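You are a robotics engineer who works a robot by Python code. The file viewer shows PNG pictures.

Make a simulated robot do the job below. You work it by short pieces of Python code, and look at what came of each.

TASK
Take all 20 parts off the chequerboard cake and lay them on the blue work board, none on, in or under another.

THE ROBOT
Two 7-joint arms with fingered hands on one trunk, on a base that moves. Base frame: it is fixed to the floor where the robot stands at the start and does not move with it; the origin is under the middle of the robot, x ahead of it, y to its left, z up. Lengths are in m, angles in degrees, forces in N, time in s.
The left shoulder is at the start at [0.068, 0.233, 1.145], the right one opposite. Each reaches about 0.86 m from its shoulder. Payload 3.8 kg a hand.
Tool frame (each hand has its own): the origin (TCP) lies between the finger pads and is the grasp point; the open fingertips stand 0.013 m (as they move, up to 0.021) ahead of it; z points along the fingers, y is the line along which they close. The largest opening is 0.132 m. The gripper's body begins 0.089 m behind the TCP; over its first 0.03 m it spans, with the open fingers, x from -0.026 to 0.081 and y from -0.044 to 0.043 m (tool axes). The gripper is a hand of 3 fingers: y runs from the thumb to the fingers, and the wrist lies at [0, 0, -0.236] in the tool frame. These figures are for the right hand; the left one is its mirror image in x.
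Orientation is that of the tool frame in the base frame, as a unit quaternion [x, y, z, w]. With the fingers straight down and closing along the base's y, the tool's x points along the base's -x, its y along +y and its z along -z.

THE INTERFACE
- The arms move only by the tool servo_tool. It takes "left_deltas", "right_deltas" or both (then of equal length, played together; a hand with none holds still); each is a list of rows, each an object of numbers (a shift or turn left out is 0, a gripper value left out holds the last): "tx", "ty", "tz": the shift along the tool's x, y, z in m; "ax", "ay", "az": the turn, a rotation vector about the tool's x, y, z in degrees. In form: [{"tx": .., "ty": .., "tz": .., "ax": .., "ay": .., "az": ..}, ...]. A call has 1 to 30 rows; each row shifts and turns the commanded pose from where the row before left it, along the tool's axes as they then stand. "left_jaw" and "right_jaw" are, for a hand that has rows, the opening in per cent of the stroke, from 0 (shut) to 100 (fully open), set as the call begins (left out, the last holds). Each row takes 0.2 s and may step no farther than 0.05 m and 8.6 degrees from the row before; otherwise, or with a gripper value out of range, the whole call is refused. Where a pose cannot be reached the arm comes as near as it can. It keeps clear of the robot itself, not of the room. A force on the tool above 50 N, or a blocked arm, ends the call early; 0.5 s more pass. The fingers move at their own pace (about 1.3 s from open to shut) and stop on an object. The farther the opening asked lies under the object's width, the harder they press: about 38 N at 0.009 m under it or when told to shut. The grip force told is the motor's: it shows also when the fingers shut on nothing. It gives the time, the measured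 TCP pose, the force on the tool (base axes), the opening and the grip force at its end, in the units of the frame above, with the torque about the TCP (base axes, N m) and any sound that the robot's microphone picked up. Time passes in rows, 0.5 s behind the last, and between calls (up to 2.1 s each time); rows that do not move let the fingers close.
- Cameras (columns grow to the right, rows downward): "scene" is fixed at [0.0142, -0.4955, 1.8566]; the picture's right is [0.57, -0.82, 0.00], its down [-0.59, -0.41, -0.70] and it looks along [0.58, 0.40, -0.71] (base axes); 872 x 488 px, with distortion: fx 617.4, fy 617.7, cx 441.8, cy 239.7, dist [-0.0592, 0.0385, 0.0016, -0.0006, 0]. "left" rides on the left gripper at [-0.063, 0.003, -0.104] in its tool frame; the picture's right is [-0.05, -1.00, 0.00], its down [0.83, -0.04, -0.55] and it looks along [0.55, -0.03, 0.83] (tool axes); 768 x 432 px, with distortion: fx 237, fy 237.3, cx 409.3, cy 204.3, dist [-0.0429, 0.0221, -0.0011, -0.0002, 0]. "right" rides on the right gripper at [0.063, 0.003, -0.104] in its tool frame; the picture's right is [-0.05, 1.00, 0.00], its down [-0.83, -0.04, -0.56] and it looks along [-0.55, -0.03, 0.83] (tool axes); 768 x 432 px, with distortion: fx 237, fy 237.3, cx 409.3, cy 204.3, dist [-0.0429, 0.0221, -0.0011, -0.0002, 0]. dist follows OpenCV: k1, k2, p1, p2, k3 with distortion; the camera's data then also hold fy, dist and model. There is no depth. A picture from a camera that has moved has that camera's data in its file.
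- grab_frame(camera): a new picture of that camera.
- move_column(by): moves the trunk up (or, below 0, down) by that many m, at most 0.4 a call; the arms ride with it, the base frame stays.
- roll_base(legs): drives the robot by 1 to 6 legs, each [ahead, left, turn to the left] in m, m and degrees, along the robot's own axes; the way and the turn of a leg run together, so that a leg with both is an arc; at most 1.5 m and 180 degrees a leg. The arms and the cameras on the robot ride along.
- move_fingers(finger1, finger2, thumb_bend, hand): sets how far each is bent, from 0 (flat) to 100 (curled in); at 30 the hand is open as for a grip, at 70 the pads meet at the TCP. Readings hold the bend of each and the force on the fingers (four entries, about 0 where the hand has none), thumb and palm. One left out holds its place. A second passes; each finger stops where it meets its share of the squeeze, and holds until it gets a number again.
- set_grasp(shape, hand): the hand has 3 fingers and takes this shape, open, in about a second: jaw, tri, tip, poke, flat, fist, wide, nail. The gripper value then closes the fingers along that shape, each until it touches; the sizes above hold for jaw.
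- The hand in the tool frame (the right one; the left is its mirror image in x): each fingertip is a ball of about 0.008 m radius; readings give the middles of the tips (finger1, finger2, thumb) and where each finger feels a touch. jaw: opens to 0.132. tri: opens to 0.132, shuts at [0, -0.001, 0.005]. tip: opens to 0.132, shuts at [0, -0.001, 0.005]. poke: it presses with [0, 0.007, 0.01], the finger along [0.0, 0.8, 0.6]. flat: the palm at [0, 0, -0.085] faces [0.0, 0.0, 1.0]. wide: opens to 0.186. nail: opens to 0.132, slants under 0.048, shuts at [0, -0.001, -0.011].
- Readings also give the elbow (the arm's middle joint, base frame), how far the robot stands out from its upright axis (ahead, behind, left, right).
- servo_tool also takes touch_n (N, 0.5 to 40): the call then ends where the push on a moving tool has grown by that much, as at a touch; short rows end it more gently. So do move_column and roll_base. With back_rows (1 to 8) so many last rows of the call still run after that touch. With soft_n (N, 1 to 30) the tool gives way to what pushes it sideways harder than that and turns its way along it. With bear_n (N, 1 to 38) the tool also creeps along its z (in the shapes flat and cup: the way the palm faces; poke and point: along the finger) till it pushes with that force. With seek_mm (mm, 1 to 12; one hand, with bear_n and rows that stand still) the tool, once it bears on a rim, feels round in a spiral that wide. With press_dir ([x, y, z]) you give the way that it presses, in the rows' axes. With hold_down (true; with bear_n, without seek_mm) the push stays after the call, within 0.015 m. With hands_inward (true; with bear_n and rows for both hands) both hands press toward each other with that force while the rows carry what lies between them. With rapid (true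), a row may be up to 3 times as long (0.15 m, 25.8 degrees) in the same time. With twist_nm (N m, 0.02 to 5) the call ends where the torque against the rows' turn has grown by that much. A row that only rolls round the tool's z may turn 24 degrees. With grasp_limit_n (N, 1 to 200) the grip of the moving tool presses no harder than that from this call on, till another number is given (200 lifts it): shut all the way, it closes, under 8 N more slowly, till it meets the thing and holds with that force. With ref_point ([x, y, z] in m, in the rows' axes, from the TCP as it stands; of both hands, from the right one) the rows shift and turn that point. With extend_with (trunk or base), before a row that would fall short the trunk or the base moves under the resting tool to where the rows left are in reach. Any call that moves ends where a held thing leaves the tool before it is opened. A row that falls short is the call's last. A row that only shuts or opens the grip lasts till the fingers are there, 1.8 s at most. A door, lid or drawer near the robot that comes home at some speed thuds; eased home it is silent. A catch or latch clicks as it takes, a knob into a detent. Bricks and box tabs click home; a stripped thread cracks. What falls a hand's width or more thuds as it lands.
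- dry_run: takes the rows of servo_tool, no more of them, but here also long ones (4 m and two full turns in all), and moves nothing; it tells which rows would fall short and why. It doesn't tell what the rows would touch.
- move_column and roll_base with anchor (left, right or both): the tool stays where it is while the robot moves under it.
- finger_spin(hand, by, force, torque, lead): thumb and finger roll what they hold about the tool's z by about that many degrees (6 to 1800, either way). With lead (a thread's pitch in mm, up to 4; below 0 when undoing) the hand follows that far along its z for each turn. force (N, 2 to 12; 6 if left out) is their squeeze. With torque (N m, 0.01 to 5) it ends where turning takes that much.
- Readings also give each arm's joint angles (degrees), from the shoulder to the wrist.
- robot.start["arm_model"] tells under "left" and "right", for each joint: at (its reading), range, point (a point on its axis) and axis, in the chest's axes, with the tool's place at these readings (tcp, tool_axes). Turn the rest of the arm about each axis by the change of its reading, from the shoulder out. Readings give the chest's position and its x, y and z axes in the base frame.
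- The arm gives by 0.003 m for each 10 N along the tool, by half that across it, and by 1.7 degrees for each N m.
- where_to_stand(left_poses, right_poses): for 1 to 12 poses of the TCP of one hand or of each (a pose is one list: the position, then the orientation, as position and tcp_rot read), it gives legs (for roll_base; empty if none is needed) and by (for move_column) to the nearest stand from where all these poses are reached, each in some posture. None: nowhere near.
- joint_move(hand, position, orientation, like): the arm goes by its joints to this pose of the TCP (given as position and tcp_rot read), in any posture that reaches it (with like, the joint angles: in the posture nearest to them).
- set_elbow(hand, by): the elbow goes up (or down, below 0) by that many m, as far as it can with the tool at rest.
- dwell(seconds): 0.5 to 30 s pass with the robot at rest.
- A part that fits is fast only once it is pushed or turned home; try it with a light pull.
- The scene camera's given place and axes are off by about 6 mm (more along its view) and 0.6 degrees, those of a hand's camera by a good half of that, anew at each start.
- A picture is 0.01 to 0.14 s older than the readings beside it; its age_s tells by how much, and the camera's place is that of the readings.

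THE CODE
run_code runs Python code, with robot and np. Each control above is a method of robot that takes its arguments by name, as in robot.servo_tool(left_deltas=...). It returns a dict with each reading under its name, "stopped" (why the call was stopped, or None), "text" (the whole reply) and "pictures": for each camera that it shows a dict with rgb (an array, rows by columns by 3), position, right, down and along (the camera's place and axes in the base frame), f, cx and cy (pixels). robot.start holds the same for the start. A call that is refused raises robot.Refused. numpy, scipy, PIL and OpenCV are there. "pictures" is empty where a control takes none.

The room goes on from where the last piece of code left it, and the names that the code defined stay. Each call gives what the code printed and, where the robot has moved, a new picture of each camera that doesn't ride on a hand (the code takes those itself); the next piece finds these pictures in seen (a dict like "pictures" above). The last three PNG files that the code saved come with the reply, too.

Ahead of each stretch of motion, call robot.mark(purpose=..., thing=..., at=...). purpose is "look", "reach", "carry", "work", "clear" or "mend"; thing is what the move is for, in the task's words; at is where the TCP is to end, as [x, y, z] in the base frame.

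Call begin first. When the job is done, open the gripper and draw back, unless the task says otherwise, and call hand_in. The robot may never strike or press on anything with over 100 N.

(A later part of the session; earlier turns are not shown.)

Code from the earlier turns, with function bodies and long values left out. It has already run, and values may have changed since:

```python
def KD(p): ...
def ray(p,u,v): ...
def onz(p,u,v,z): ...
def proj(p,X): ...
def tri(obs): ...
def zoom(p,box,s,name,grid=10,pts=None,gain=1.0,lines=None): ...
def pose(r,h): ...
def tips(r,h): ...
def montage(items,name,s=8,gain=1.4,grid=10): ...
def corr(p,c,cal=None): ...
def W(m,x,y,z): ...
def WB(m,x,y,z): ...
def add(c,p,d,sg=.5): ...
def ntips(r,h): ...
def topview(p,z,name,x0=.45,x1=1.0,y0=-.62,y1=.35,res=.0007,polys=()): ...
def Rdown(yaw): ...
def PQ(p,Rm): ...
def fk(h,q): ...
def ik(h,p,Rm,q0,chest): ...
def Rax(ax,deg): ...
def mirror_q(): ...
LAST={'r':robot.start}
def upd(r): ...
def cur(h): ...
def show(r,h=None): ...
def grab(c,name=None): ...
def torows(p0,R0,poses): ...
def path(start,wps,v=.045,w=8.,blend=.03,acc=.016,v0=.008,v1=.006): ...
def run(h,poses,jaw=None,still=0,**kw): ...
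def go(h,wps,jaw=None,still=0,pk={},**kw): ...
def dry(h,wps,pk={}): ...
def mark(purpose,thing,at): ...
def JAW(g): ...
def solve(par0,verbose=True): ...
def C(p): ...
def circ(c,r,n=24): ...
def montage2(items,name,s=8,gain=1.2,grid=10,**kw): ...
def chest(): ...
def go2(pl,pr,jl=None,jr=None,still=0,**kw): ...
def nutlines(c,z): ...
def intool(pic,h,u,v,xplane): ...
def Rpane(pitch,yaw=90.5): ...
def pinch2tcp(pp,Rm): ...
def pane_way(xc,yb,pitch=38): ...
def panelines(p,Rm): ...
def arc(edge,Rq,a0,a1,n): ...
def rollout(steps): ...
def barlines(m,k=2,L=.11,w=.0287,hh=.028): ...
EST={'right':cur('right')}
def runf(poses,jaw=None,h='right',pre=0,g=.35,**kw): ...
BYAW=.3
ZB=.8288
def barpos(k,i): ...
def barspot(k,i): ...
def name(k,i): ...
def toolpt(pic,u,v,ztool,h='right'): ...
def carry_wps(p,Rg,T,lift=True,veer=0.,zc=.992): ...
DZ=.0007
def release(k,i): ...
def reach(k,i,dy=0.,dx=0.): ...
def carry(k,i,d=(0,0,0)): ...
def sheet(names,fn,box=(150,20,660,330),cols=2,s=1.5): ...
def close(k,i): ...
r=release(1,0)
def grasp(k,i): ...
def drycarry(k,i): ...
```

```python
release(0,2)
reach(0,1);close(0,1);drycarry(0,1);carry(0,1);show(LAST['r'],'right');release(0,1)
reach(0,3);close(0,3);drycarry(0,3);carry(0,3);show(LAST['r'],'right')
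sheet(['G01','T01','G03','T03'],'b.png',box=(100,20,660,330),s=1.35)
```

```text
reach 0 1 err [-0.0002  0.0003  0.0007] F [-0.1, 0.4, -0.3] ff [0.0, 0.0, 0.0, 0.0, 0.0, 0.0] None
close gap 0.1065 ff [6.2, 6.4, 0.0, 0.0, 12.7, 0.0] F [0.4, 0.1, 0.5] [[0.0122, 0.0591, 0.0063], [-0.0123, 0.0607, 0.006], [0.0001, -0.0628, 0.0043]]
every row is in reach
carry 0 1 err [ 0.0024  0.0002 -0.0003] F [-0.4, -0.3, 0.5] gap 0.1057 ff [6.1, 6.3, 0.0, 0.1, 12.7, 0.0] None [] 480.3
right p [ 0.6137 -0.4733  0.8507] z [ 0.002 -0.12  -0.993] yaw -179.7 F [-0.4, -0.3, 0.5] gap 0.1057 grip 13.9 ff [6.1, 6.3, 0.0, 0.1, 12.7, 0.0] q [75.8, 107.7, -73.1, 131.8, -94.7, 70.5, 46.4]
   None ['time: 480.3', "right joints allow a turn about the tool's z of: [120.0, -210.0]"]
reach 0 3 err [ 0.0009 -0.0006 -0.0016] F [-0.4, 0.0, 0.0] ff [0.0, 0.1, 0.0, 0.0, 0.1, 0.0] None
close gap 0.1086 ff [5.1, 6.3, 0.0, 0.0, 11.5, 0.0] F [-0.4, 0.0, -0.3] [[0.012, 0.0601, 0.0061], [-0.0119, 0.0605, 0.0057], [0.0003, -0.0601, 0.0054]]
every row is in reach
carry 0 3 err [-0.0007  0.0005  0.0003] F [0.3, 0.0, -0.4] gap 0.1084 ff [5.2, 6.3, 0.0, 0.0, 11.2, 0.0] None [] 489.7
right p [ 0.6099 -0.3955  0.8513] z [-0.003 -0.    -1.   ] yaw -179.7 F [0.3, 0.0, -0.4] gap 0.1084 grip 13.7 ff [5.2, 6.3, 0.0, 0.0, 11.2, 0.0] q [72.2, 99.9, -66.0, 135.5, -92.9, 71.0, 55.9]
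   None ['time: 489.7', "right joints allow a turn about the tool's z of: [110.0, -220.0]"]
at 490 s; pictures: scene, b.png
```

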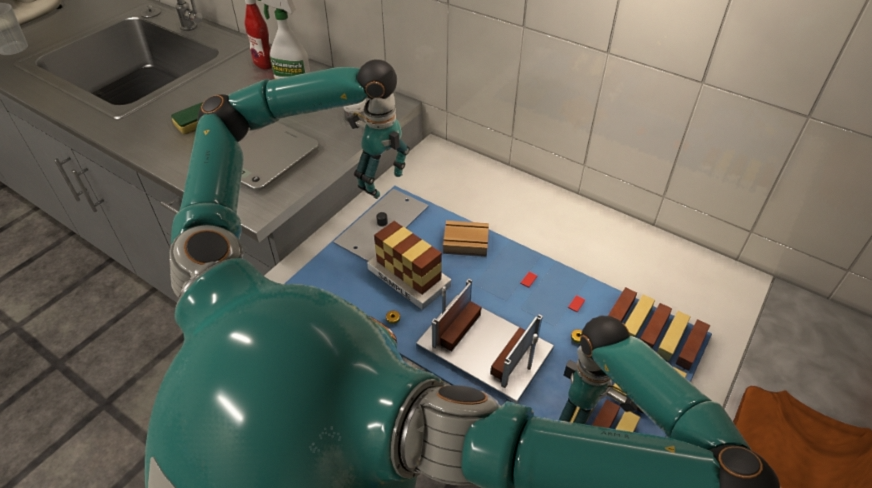

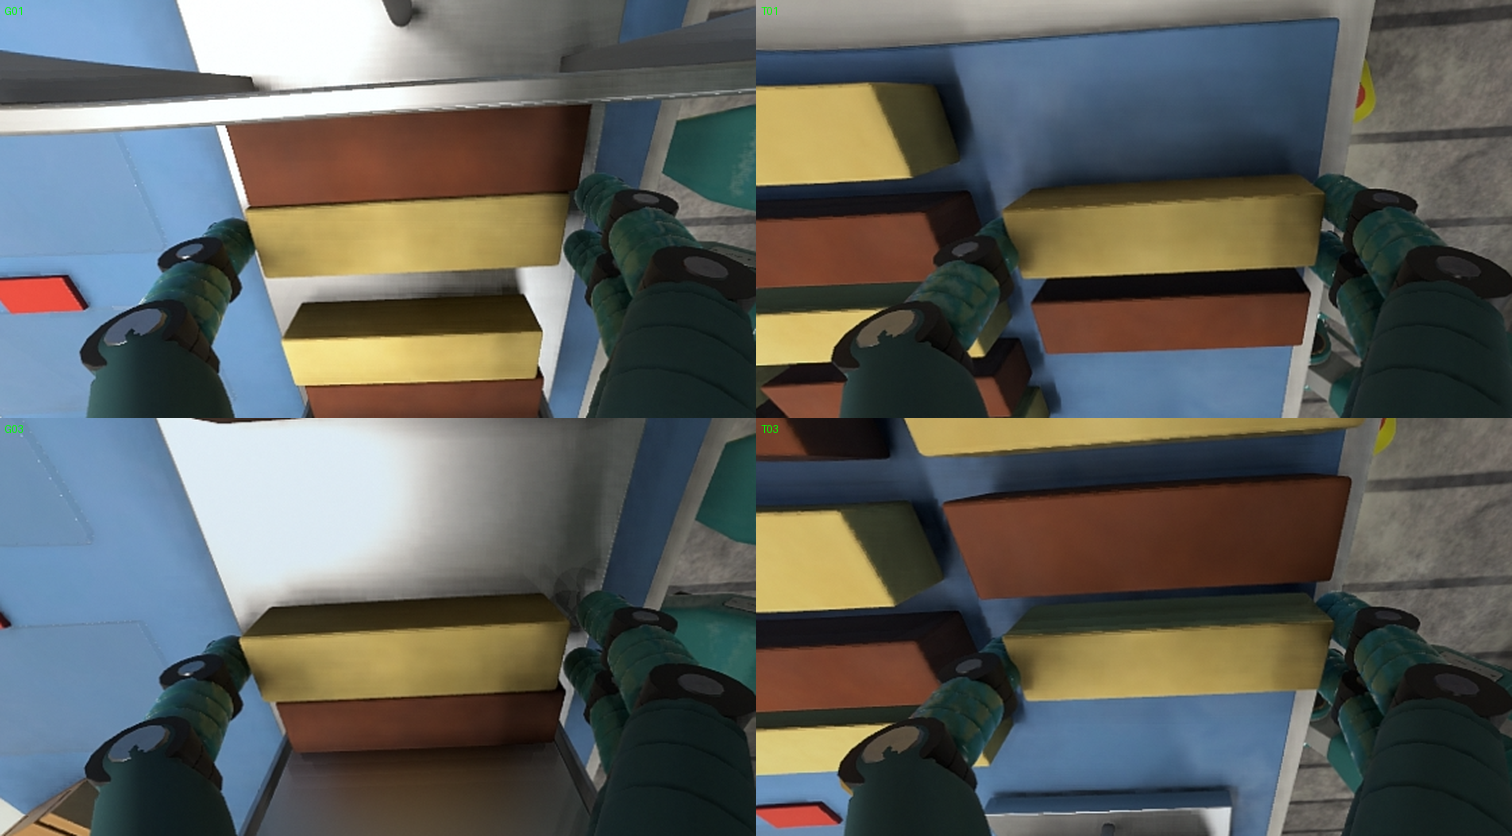

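```python
release(0,3)
reach(0,0,dx=.0015);close(0,0);drycarry(0,0);carry(0,0,d=(.0015,0,0));show(LAST['r'],'right');r=release(0,0);print(r['right_finger forces'])
reach(0,4,dx=.0015,dy=.0005);close(0,4);drycarry(0,4);carry(0,4,d=(.002,0,0));show(LAST['r'],'right')
sheet(['G00','H00','T00','G04','H04','T04'],'b.png',box=(100,20,660,330),s=1.35)
```

```text
reach 0 0 err [-0.0019  0.0002 -0.0008] F [-0.8, 0.0, -0.5] ff [0.0, 0.0, 0.0, 0.0, 0.0, 0.0] None
close gap 0.0969 ff [10.3, 0.0, 0.0, 0.1, 10.5, 0.0] F [0.4, -0.3, 0.9] [[0.0118, 0.063, 0.0044], [-0.0125, 0.0469, 0.0065], [0.0001, -0.0578, 0.0052]]
every row is in reach
carry 0 0 err [ 0.0007 -0.0002  0.0025] F [-0.2, 0.5, -0.7] gap 0.0947 ff [11.3, 0.0, 0.1, 0.0, 11.4, 0.1] None [] 498.6
right p [ 0.6131 -0.3506  0.8526] z [ 0.003 -0.143 -0.99 ] yaw 174.5 F [-0.2, 0.5, -0.7] gap 0.0947 grip 8.2 ff [11.3, 0.0, 0.1, 0.0, 11.4, 0.1] q [83.4, 86.2, -71.9, 138.6, -98.5, 84.9, 79.4]
   None ['time: 498.6', "right joints allow a turn about the tool's z of: [90.0, -250.0]"]
[0.0, 0.0, 0.0, 0.0, 0.0, 0.0]
reach 0 4 err [0.0002 0.0009 0.0019] F [0.1, -0.6, 0.3] ff [0.0, 0.1, 0.0, 0.1, 0.1, 0.0] None
close gap 0.1007 ff [1.7, 11.0, 0.0, 0.0, 12.0, 0.0] F [-0.3, 0.8, 0.5] [[0.0118, 0.0504, 0.007], [-0.0123, 0.0634, 0.0054], [0.0004, -0.0565, 0.0049]]
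every row is in reach
carry 0 4 err [ 0.0004 -0.0008  0.0012] F [0.7, -1.2, 4.5] gap 0.0983 ff [1.4, 11.2, 0.1, 0.0, 11.8, 0.0] None [] 508.3
right p [ 0.6147 -0.5204  0.8513] z [ 0.004  0.141 -0.99 ] yaw -174.1 F [0.7, -1.2, 4.5] gap 0.0983 grip 14.6 ff [1.4, 11.2, 0.1, 0.0, 11.8, 0.0] q [69.6, 115.7, -75.2, 117.4, -70.7, 56.7, 8.4]
   None ['time: 508.3', "right joints allow a turn about the tool's z of: [160.0, -180.0]"]
at 508 s; pictures: scene, b.png
```

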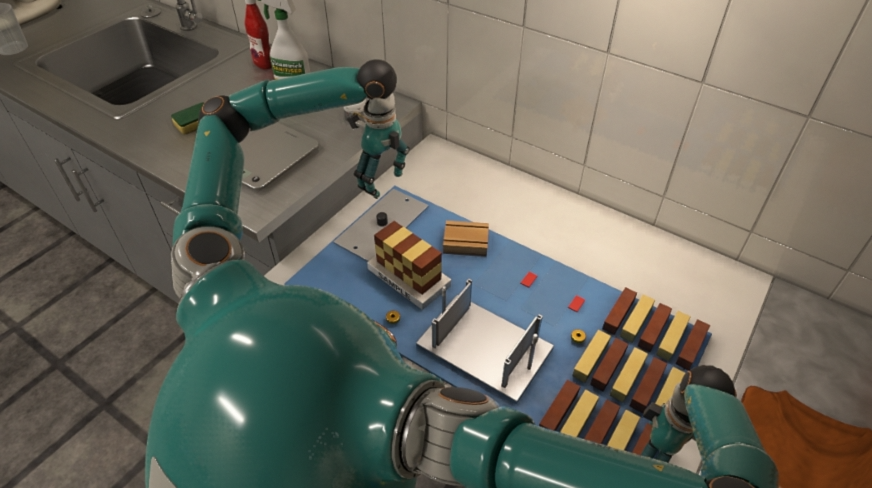

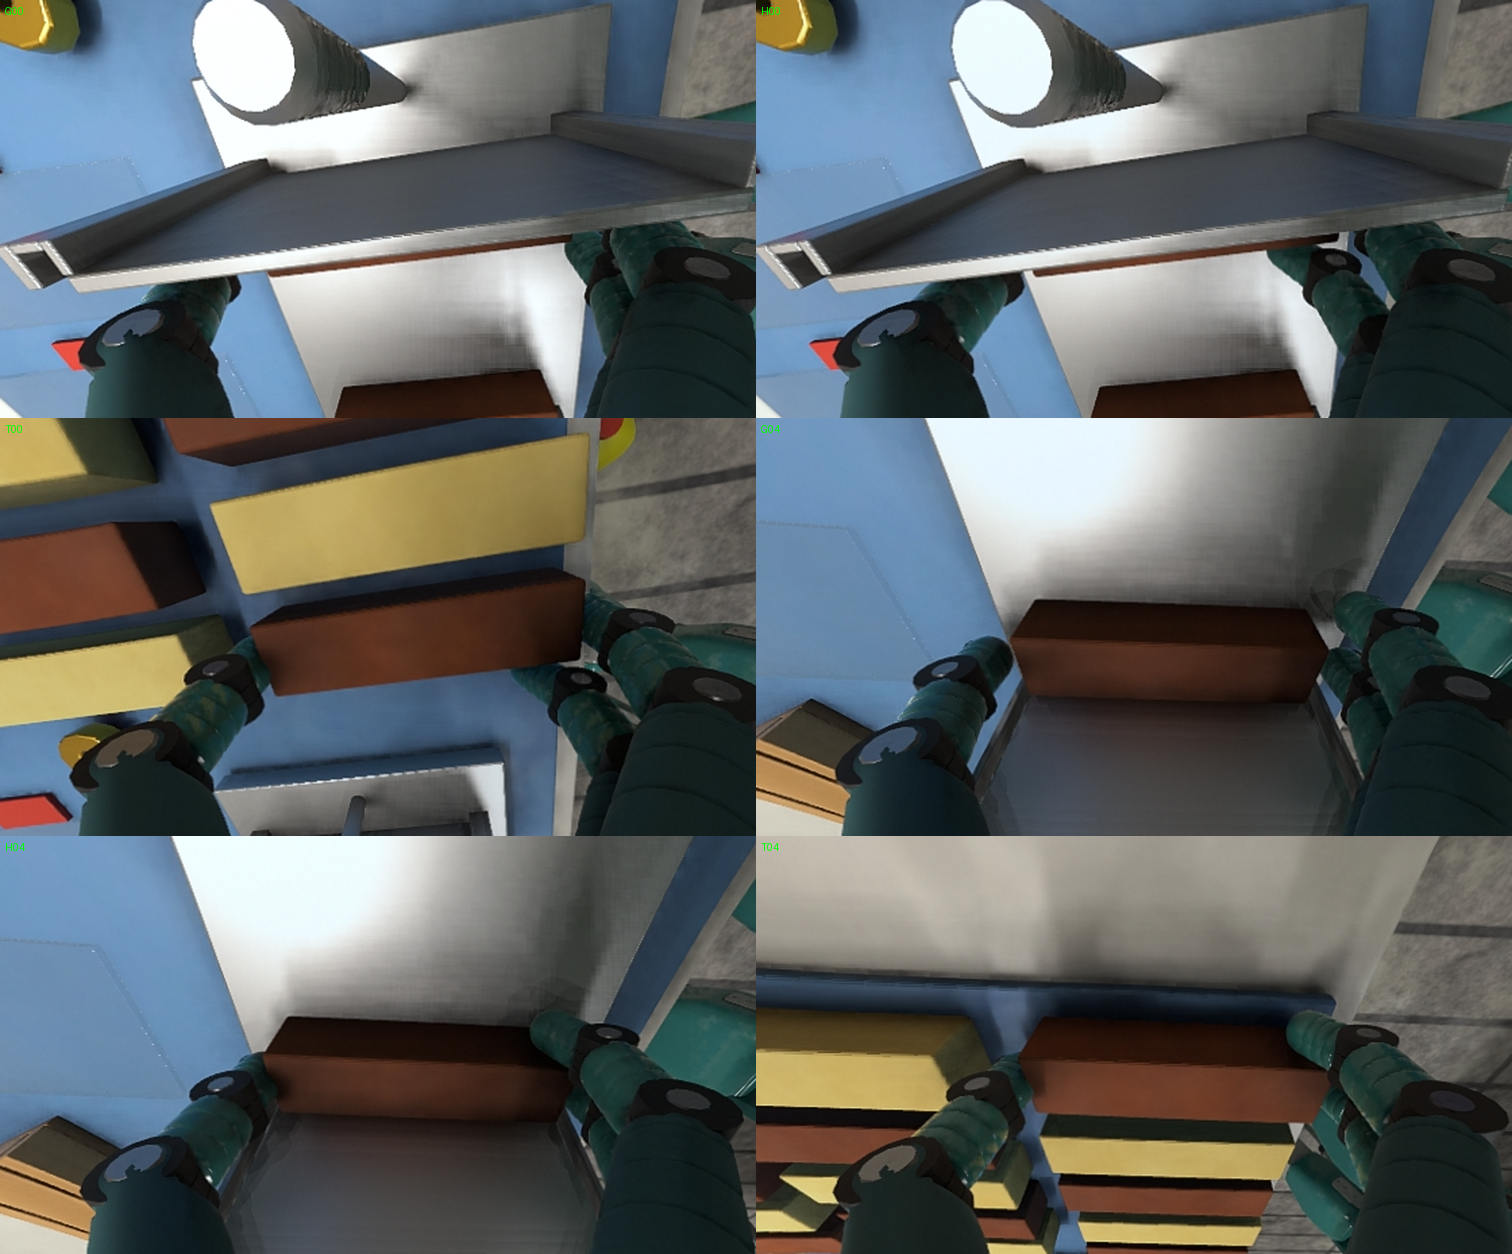

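```python
release(0,4)
p,Rm=EST['right'];end=np.array([.66,-.47,1.08])
mark('clear',name(0,4),end)
ps=path((p,Rm),[(p+[0,0,.08],Rm),(end,Rdown(180))],blend=.03,acc=.012,v0=.006)
rows=torows(p,Rm,ps)
r=upd(robot.servo_tool(right_deltas=rows,left_deltas=[dict(tx=0.)]*len(rows),left_jaw=100));show(r)
b=grab('right','F');a=grab('left','FL');s=grab('scene','FS')
zoom(C(b),(0,0,768,432),2,'b.png',grid=0,gain=1.2)
zoom(C(a),(0,0,768,432),2,'a.png',grid=0,gain=1.2)
zoom(C(s),(280,170,730,488),3,'c.png',grid=0,gain=1.2)
```

```text
left p [0.7606 0.1517 1.0324] z [ 0.001 -0.001 -1.   ] yaw 174.9 F [-0.1, 0.1, -0.2] gap 0.1321 grip 0.0 ff [0.0, 0.1, 0.0, 0.0, 0.0, 0.0] q [104.1, 70.2, -58.9, 101.6, -78.0, 103.4, 52.2]
right p [ 0.6597 -0.4699  1.0794] z [-0.001 -0.001 -1.   ] yaw 179.9 F [-0.5, -1.1, 0.2] gap 0.1208 grip 0.0 ff [0.0, 0.1, 0.1, 0.0, 0.0, 0.0] q [86.7, 105.7, -42.1, 110.3, -66.9, 105.2, 34.3]
   None ['time: 512.5', "left joints allow a turn about the tool's z of: [220.0, -120.0]", "right joints allow a turn about the tool's z of: [130.0, -200.0]"]
at 513 s; pictures: scene, b.png, a.png, c.png
```

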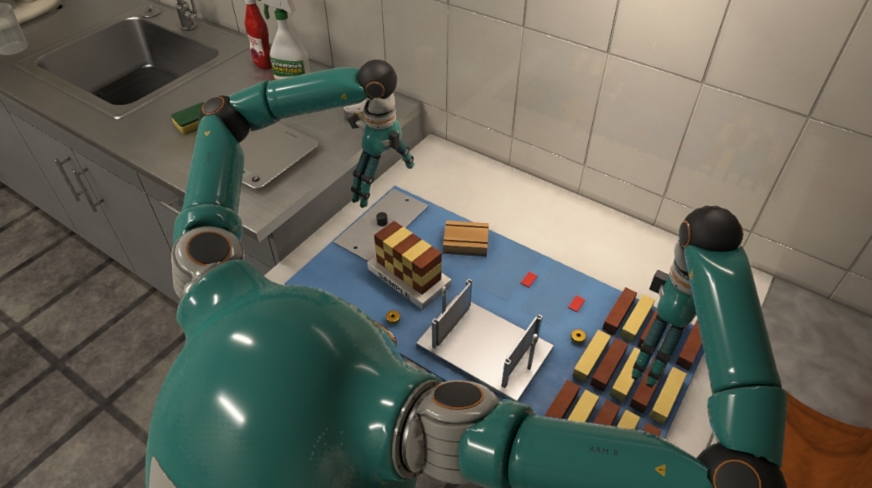

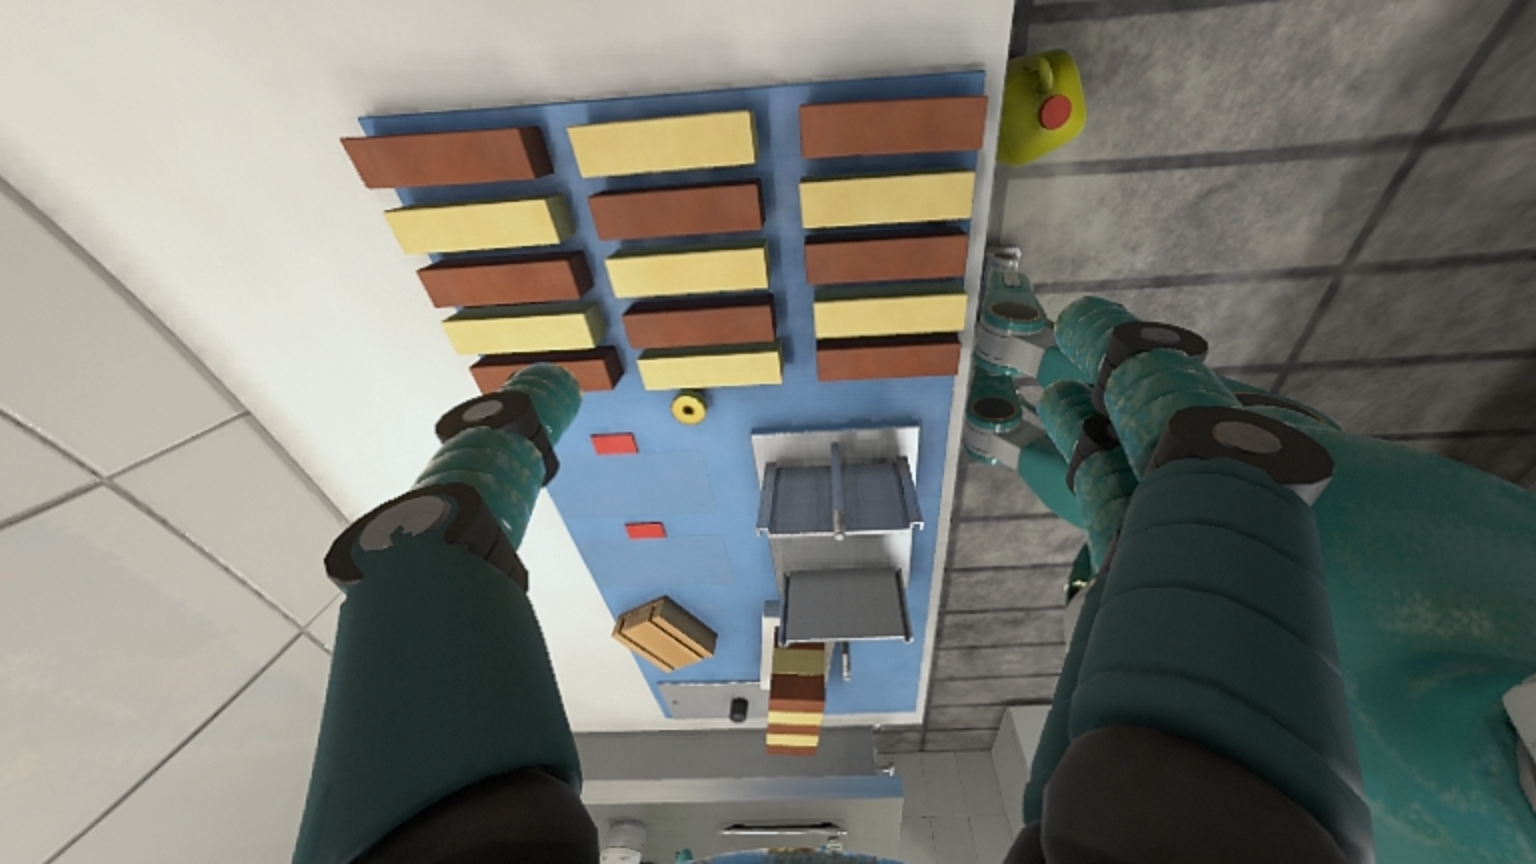

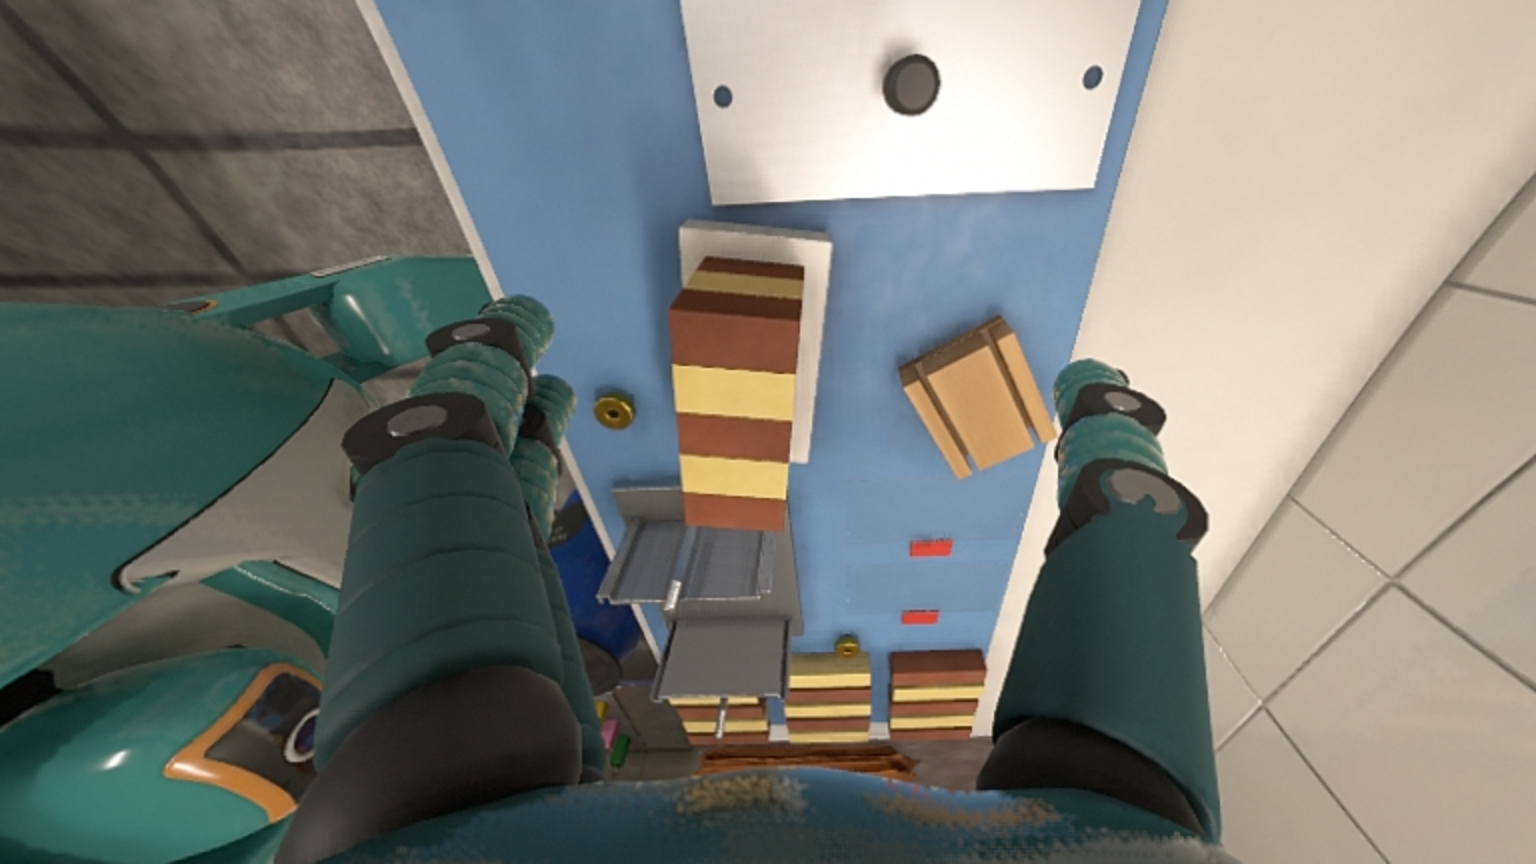

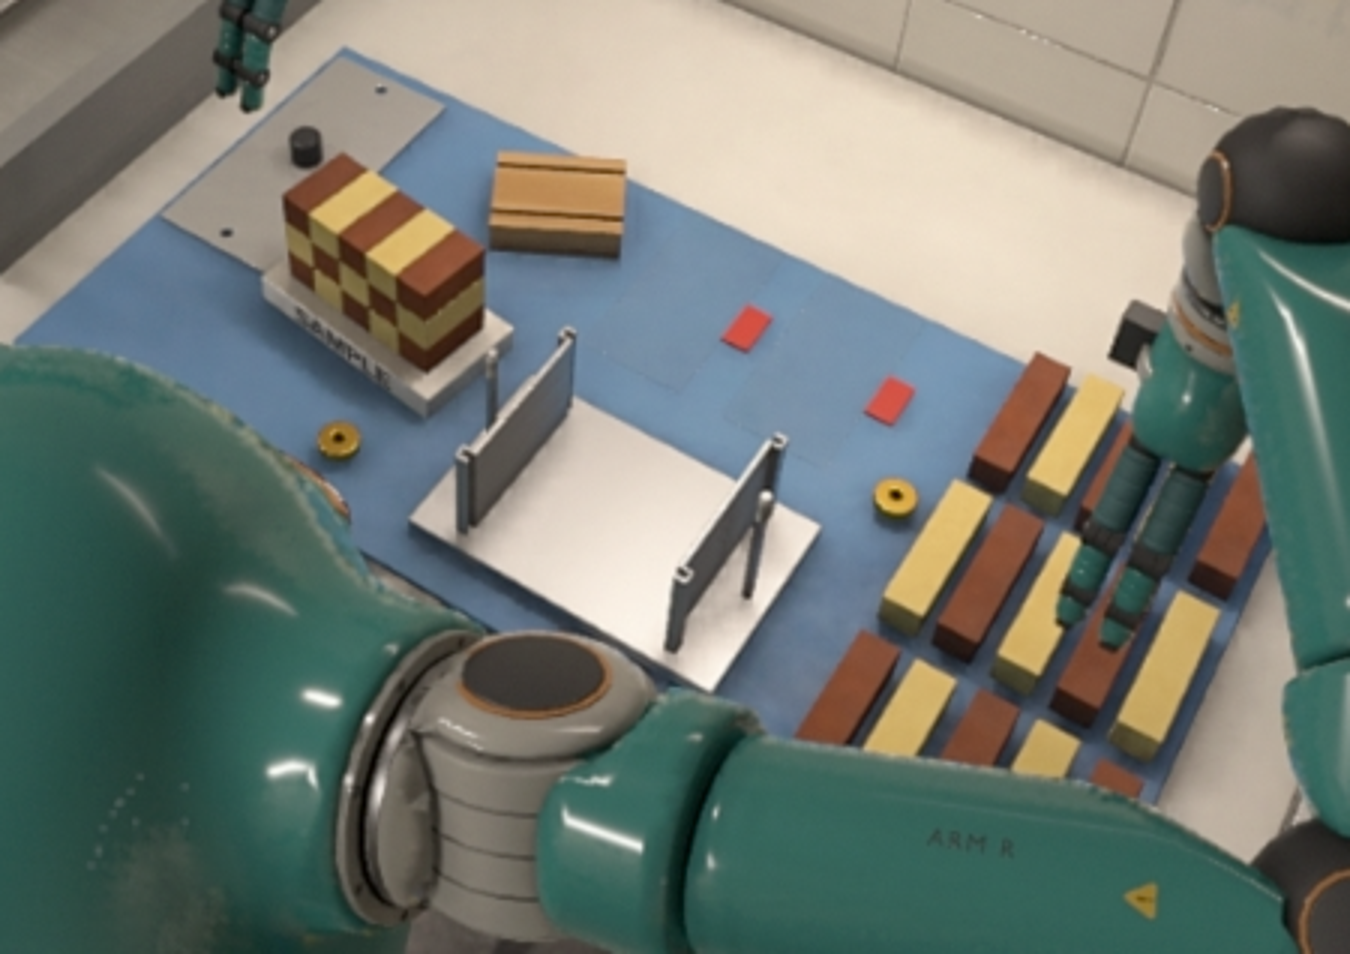

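```python
cb=C(b)
c1,c2=onz(cb,179.5,58.8,ZB),onz(cb,491.8,35.5,ZB);print('board right corners',c1,c2)
topview(cb,ZB+.028,'a.png',x0=.53,x1=.97,y0=-.56,y1=-.28,res=.0004,polys=[[c1,c2,c2+[-.003,.33,0],c1+[-.003,.33,0]]])
```

```text
board right corners [ 0.9449 -0.5369  0.8288] [ 0.5486 -0.5408  0.8288]
at 513 s; pictures: a.png
```

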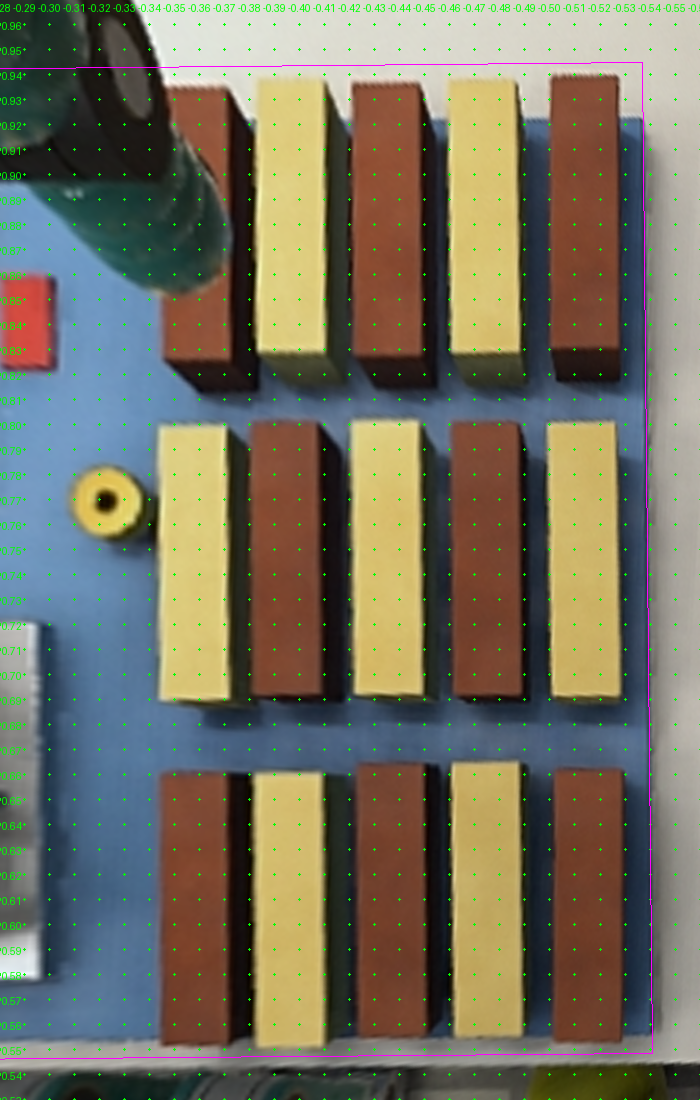

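Request:
hand_in()

```text
Handed in.
```

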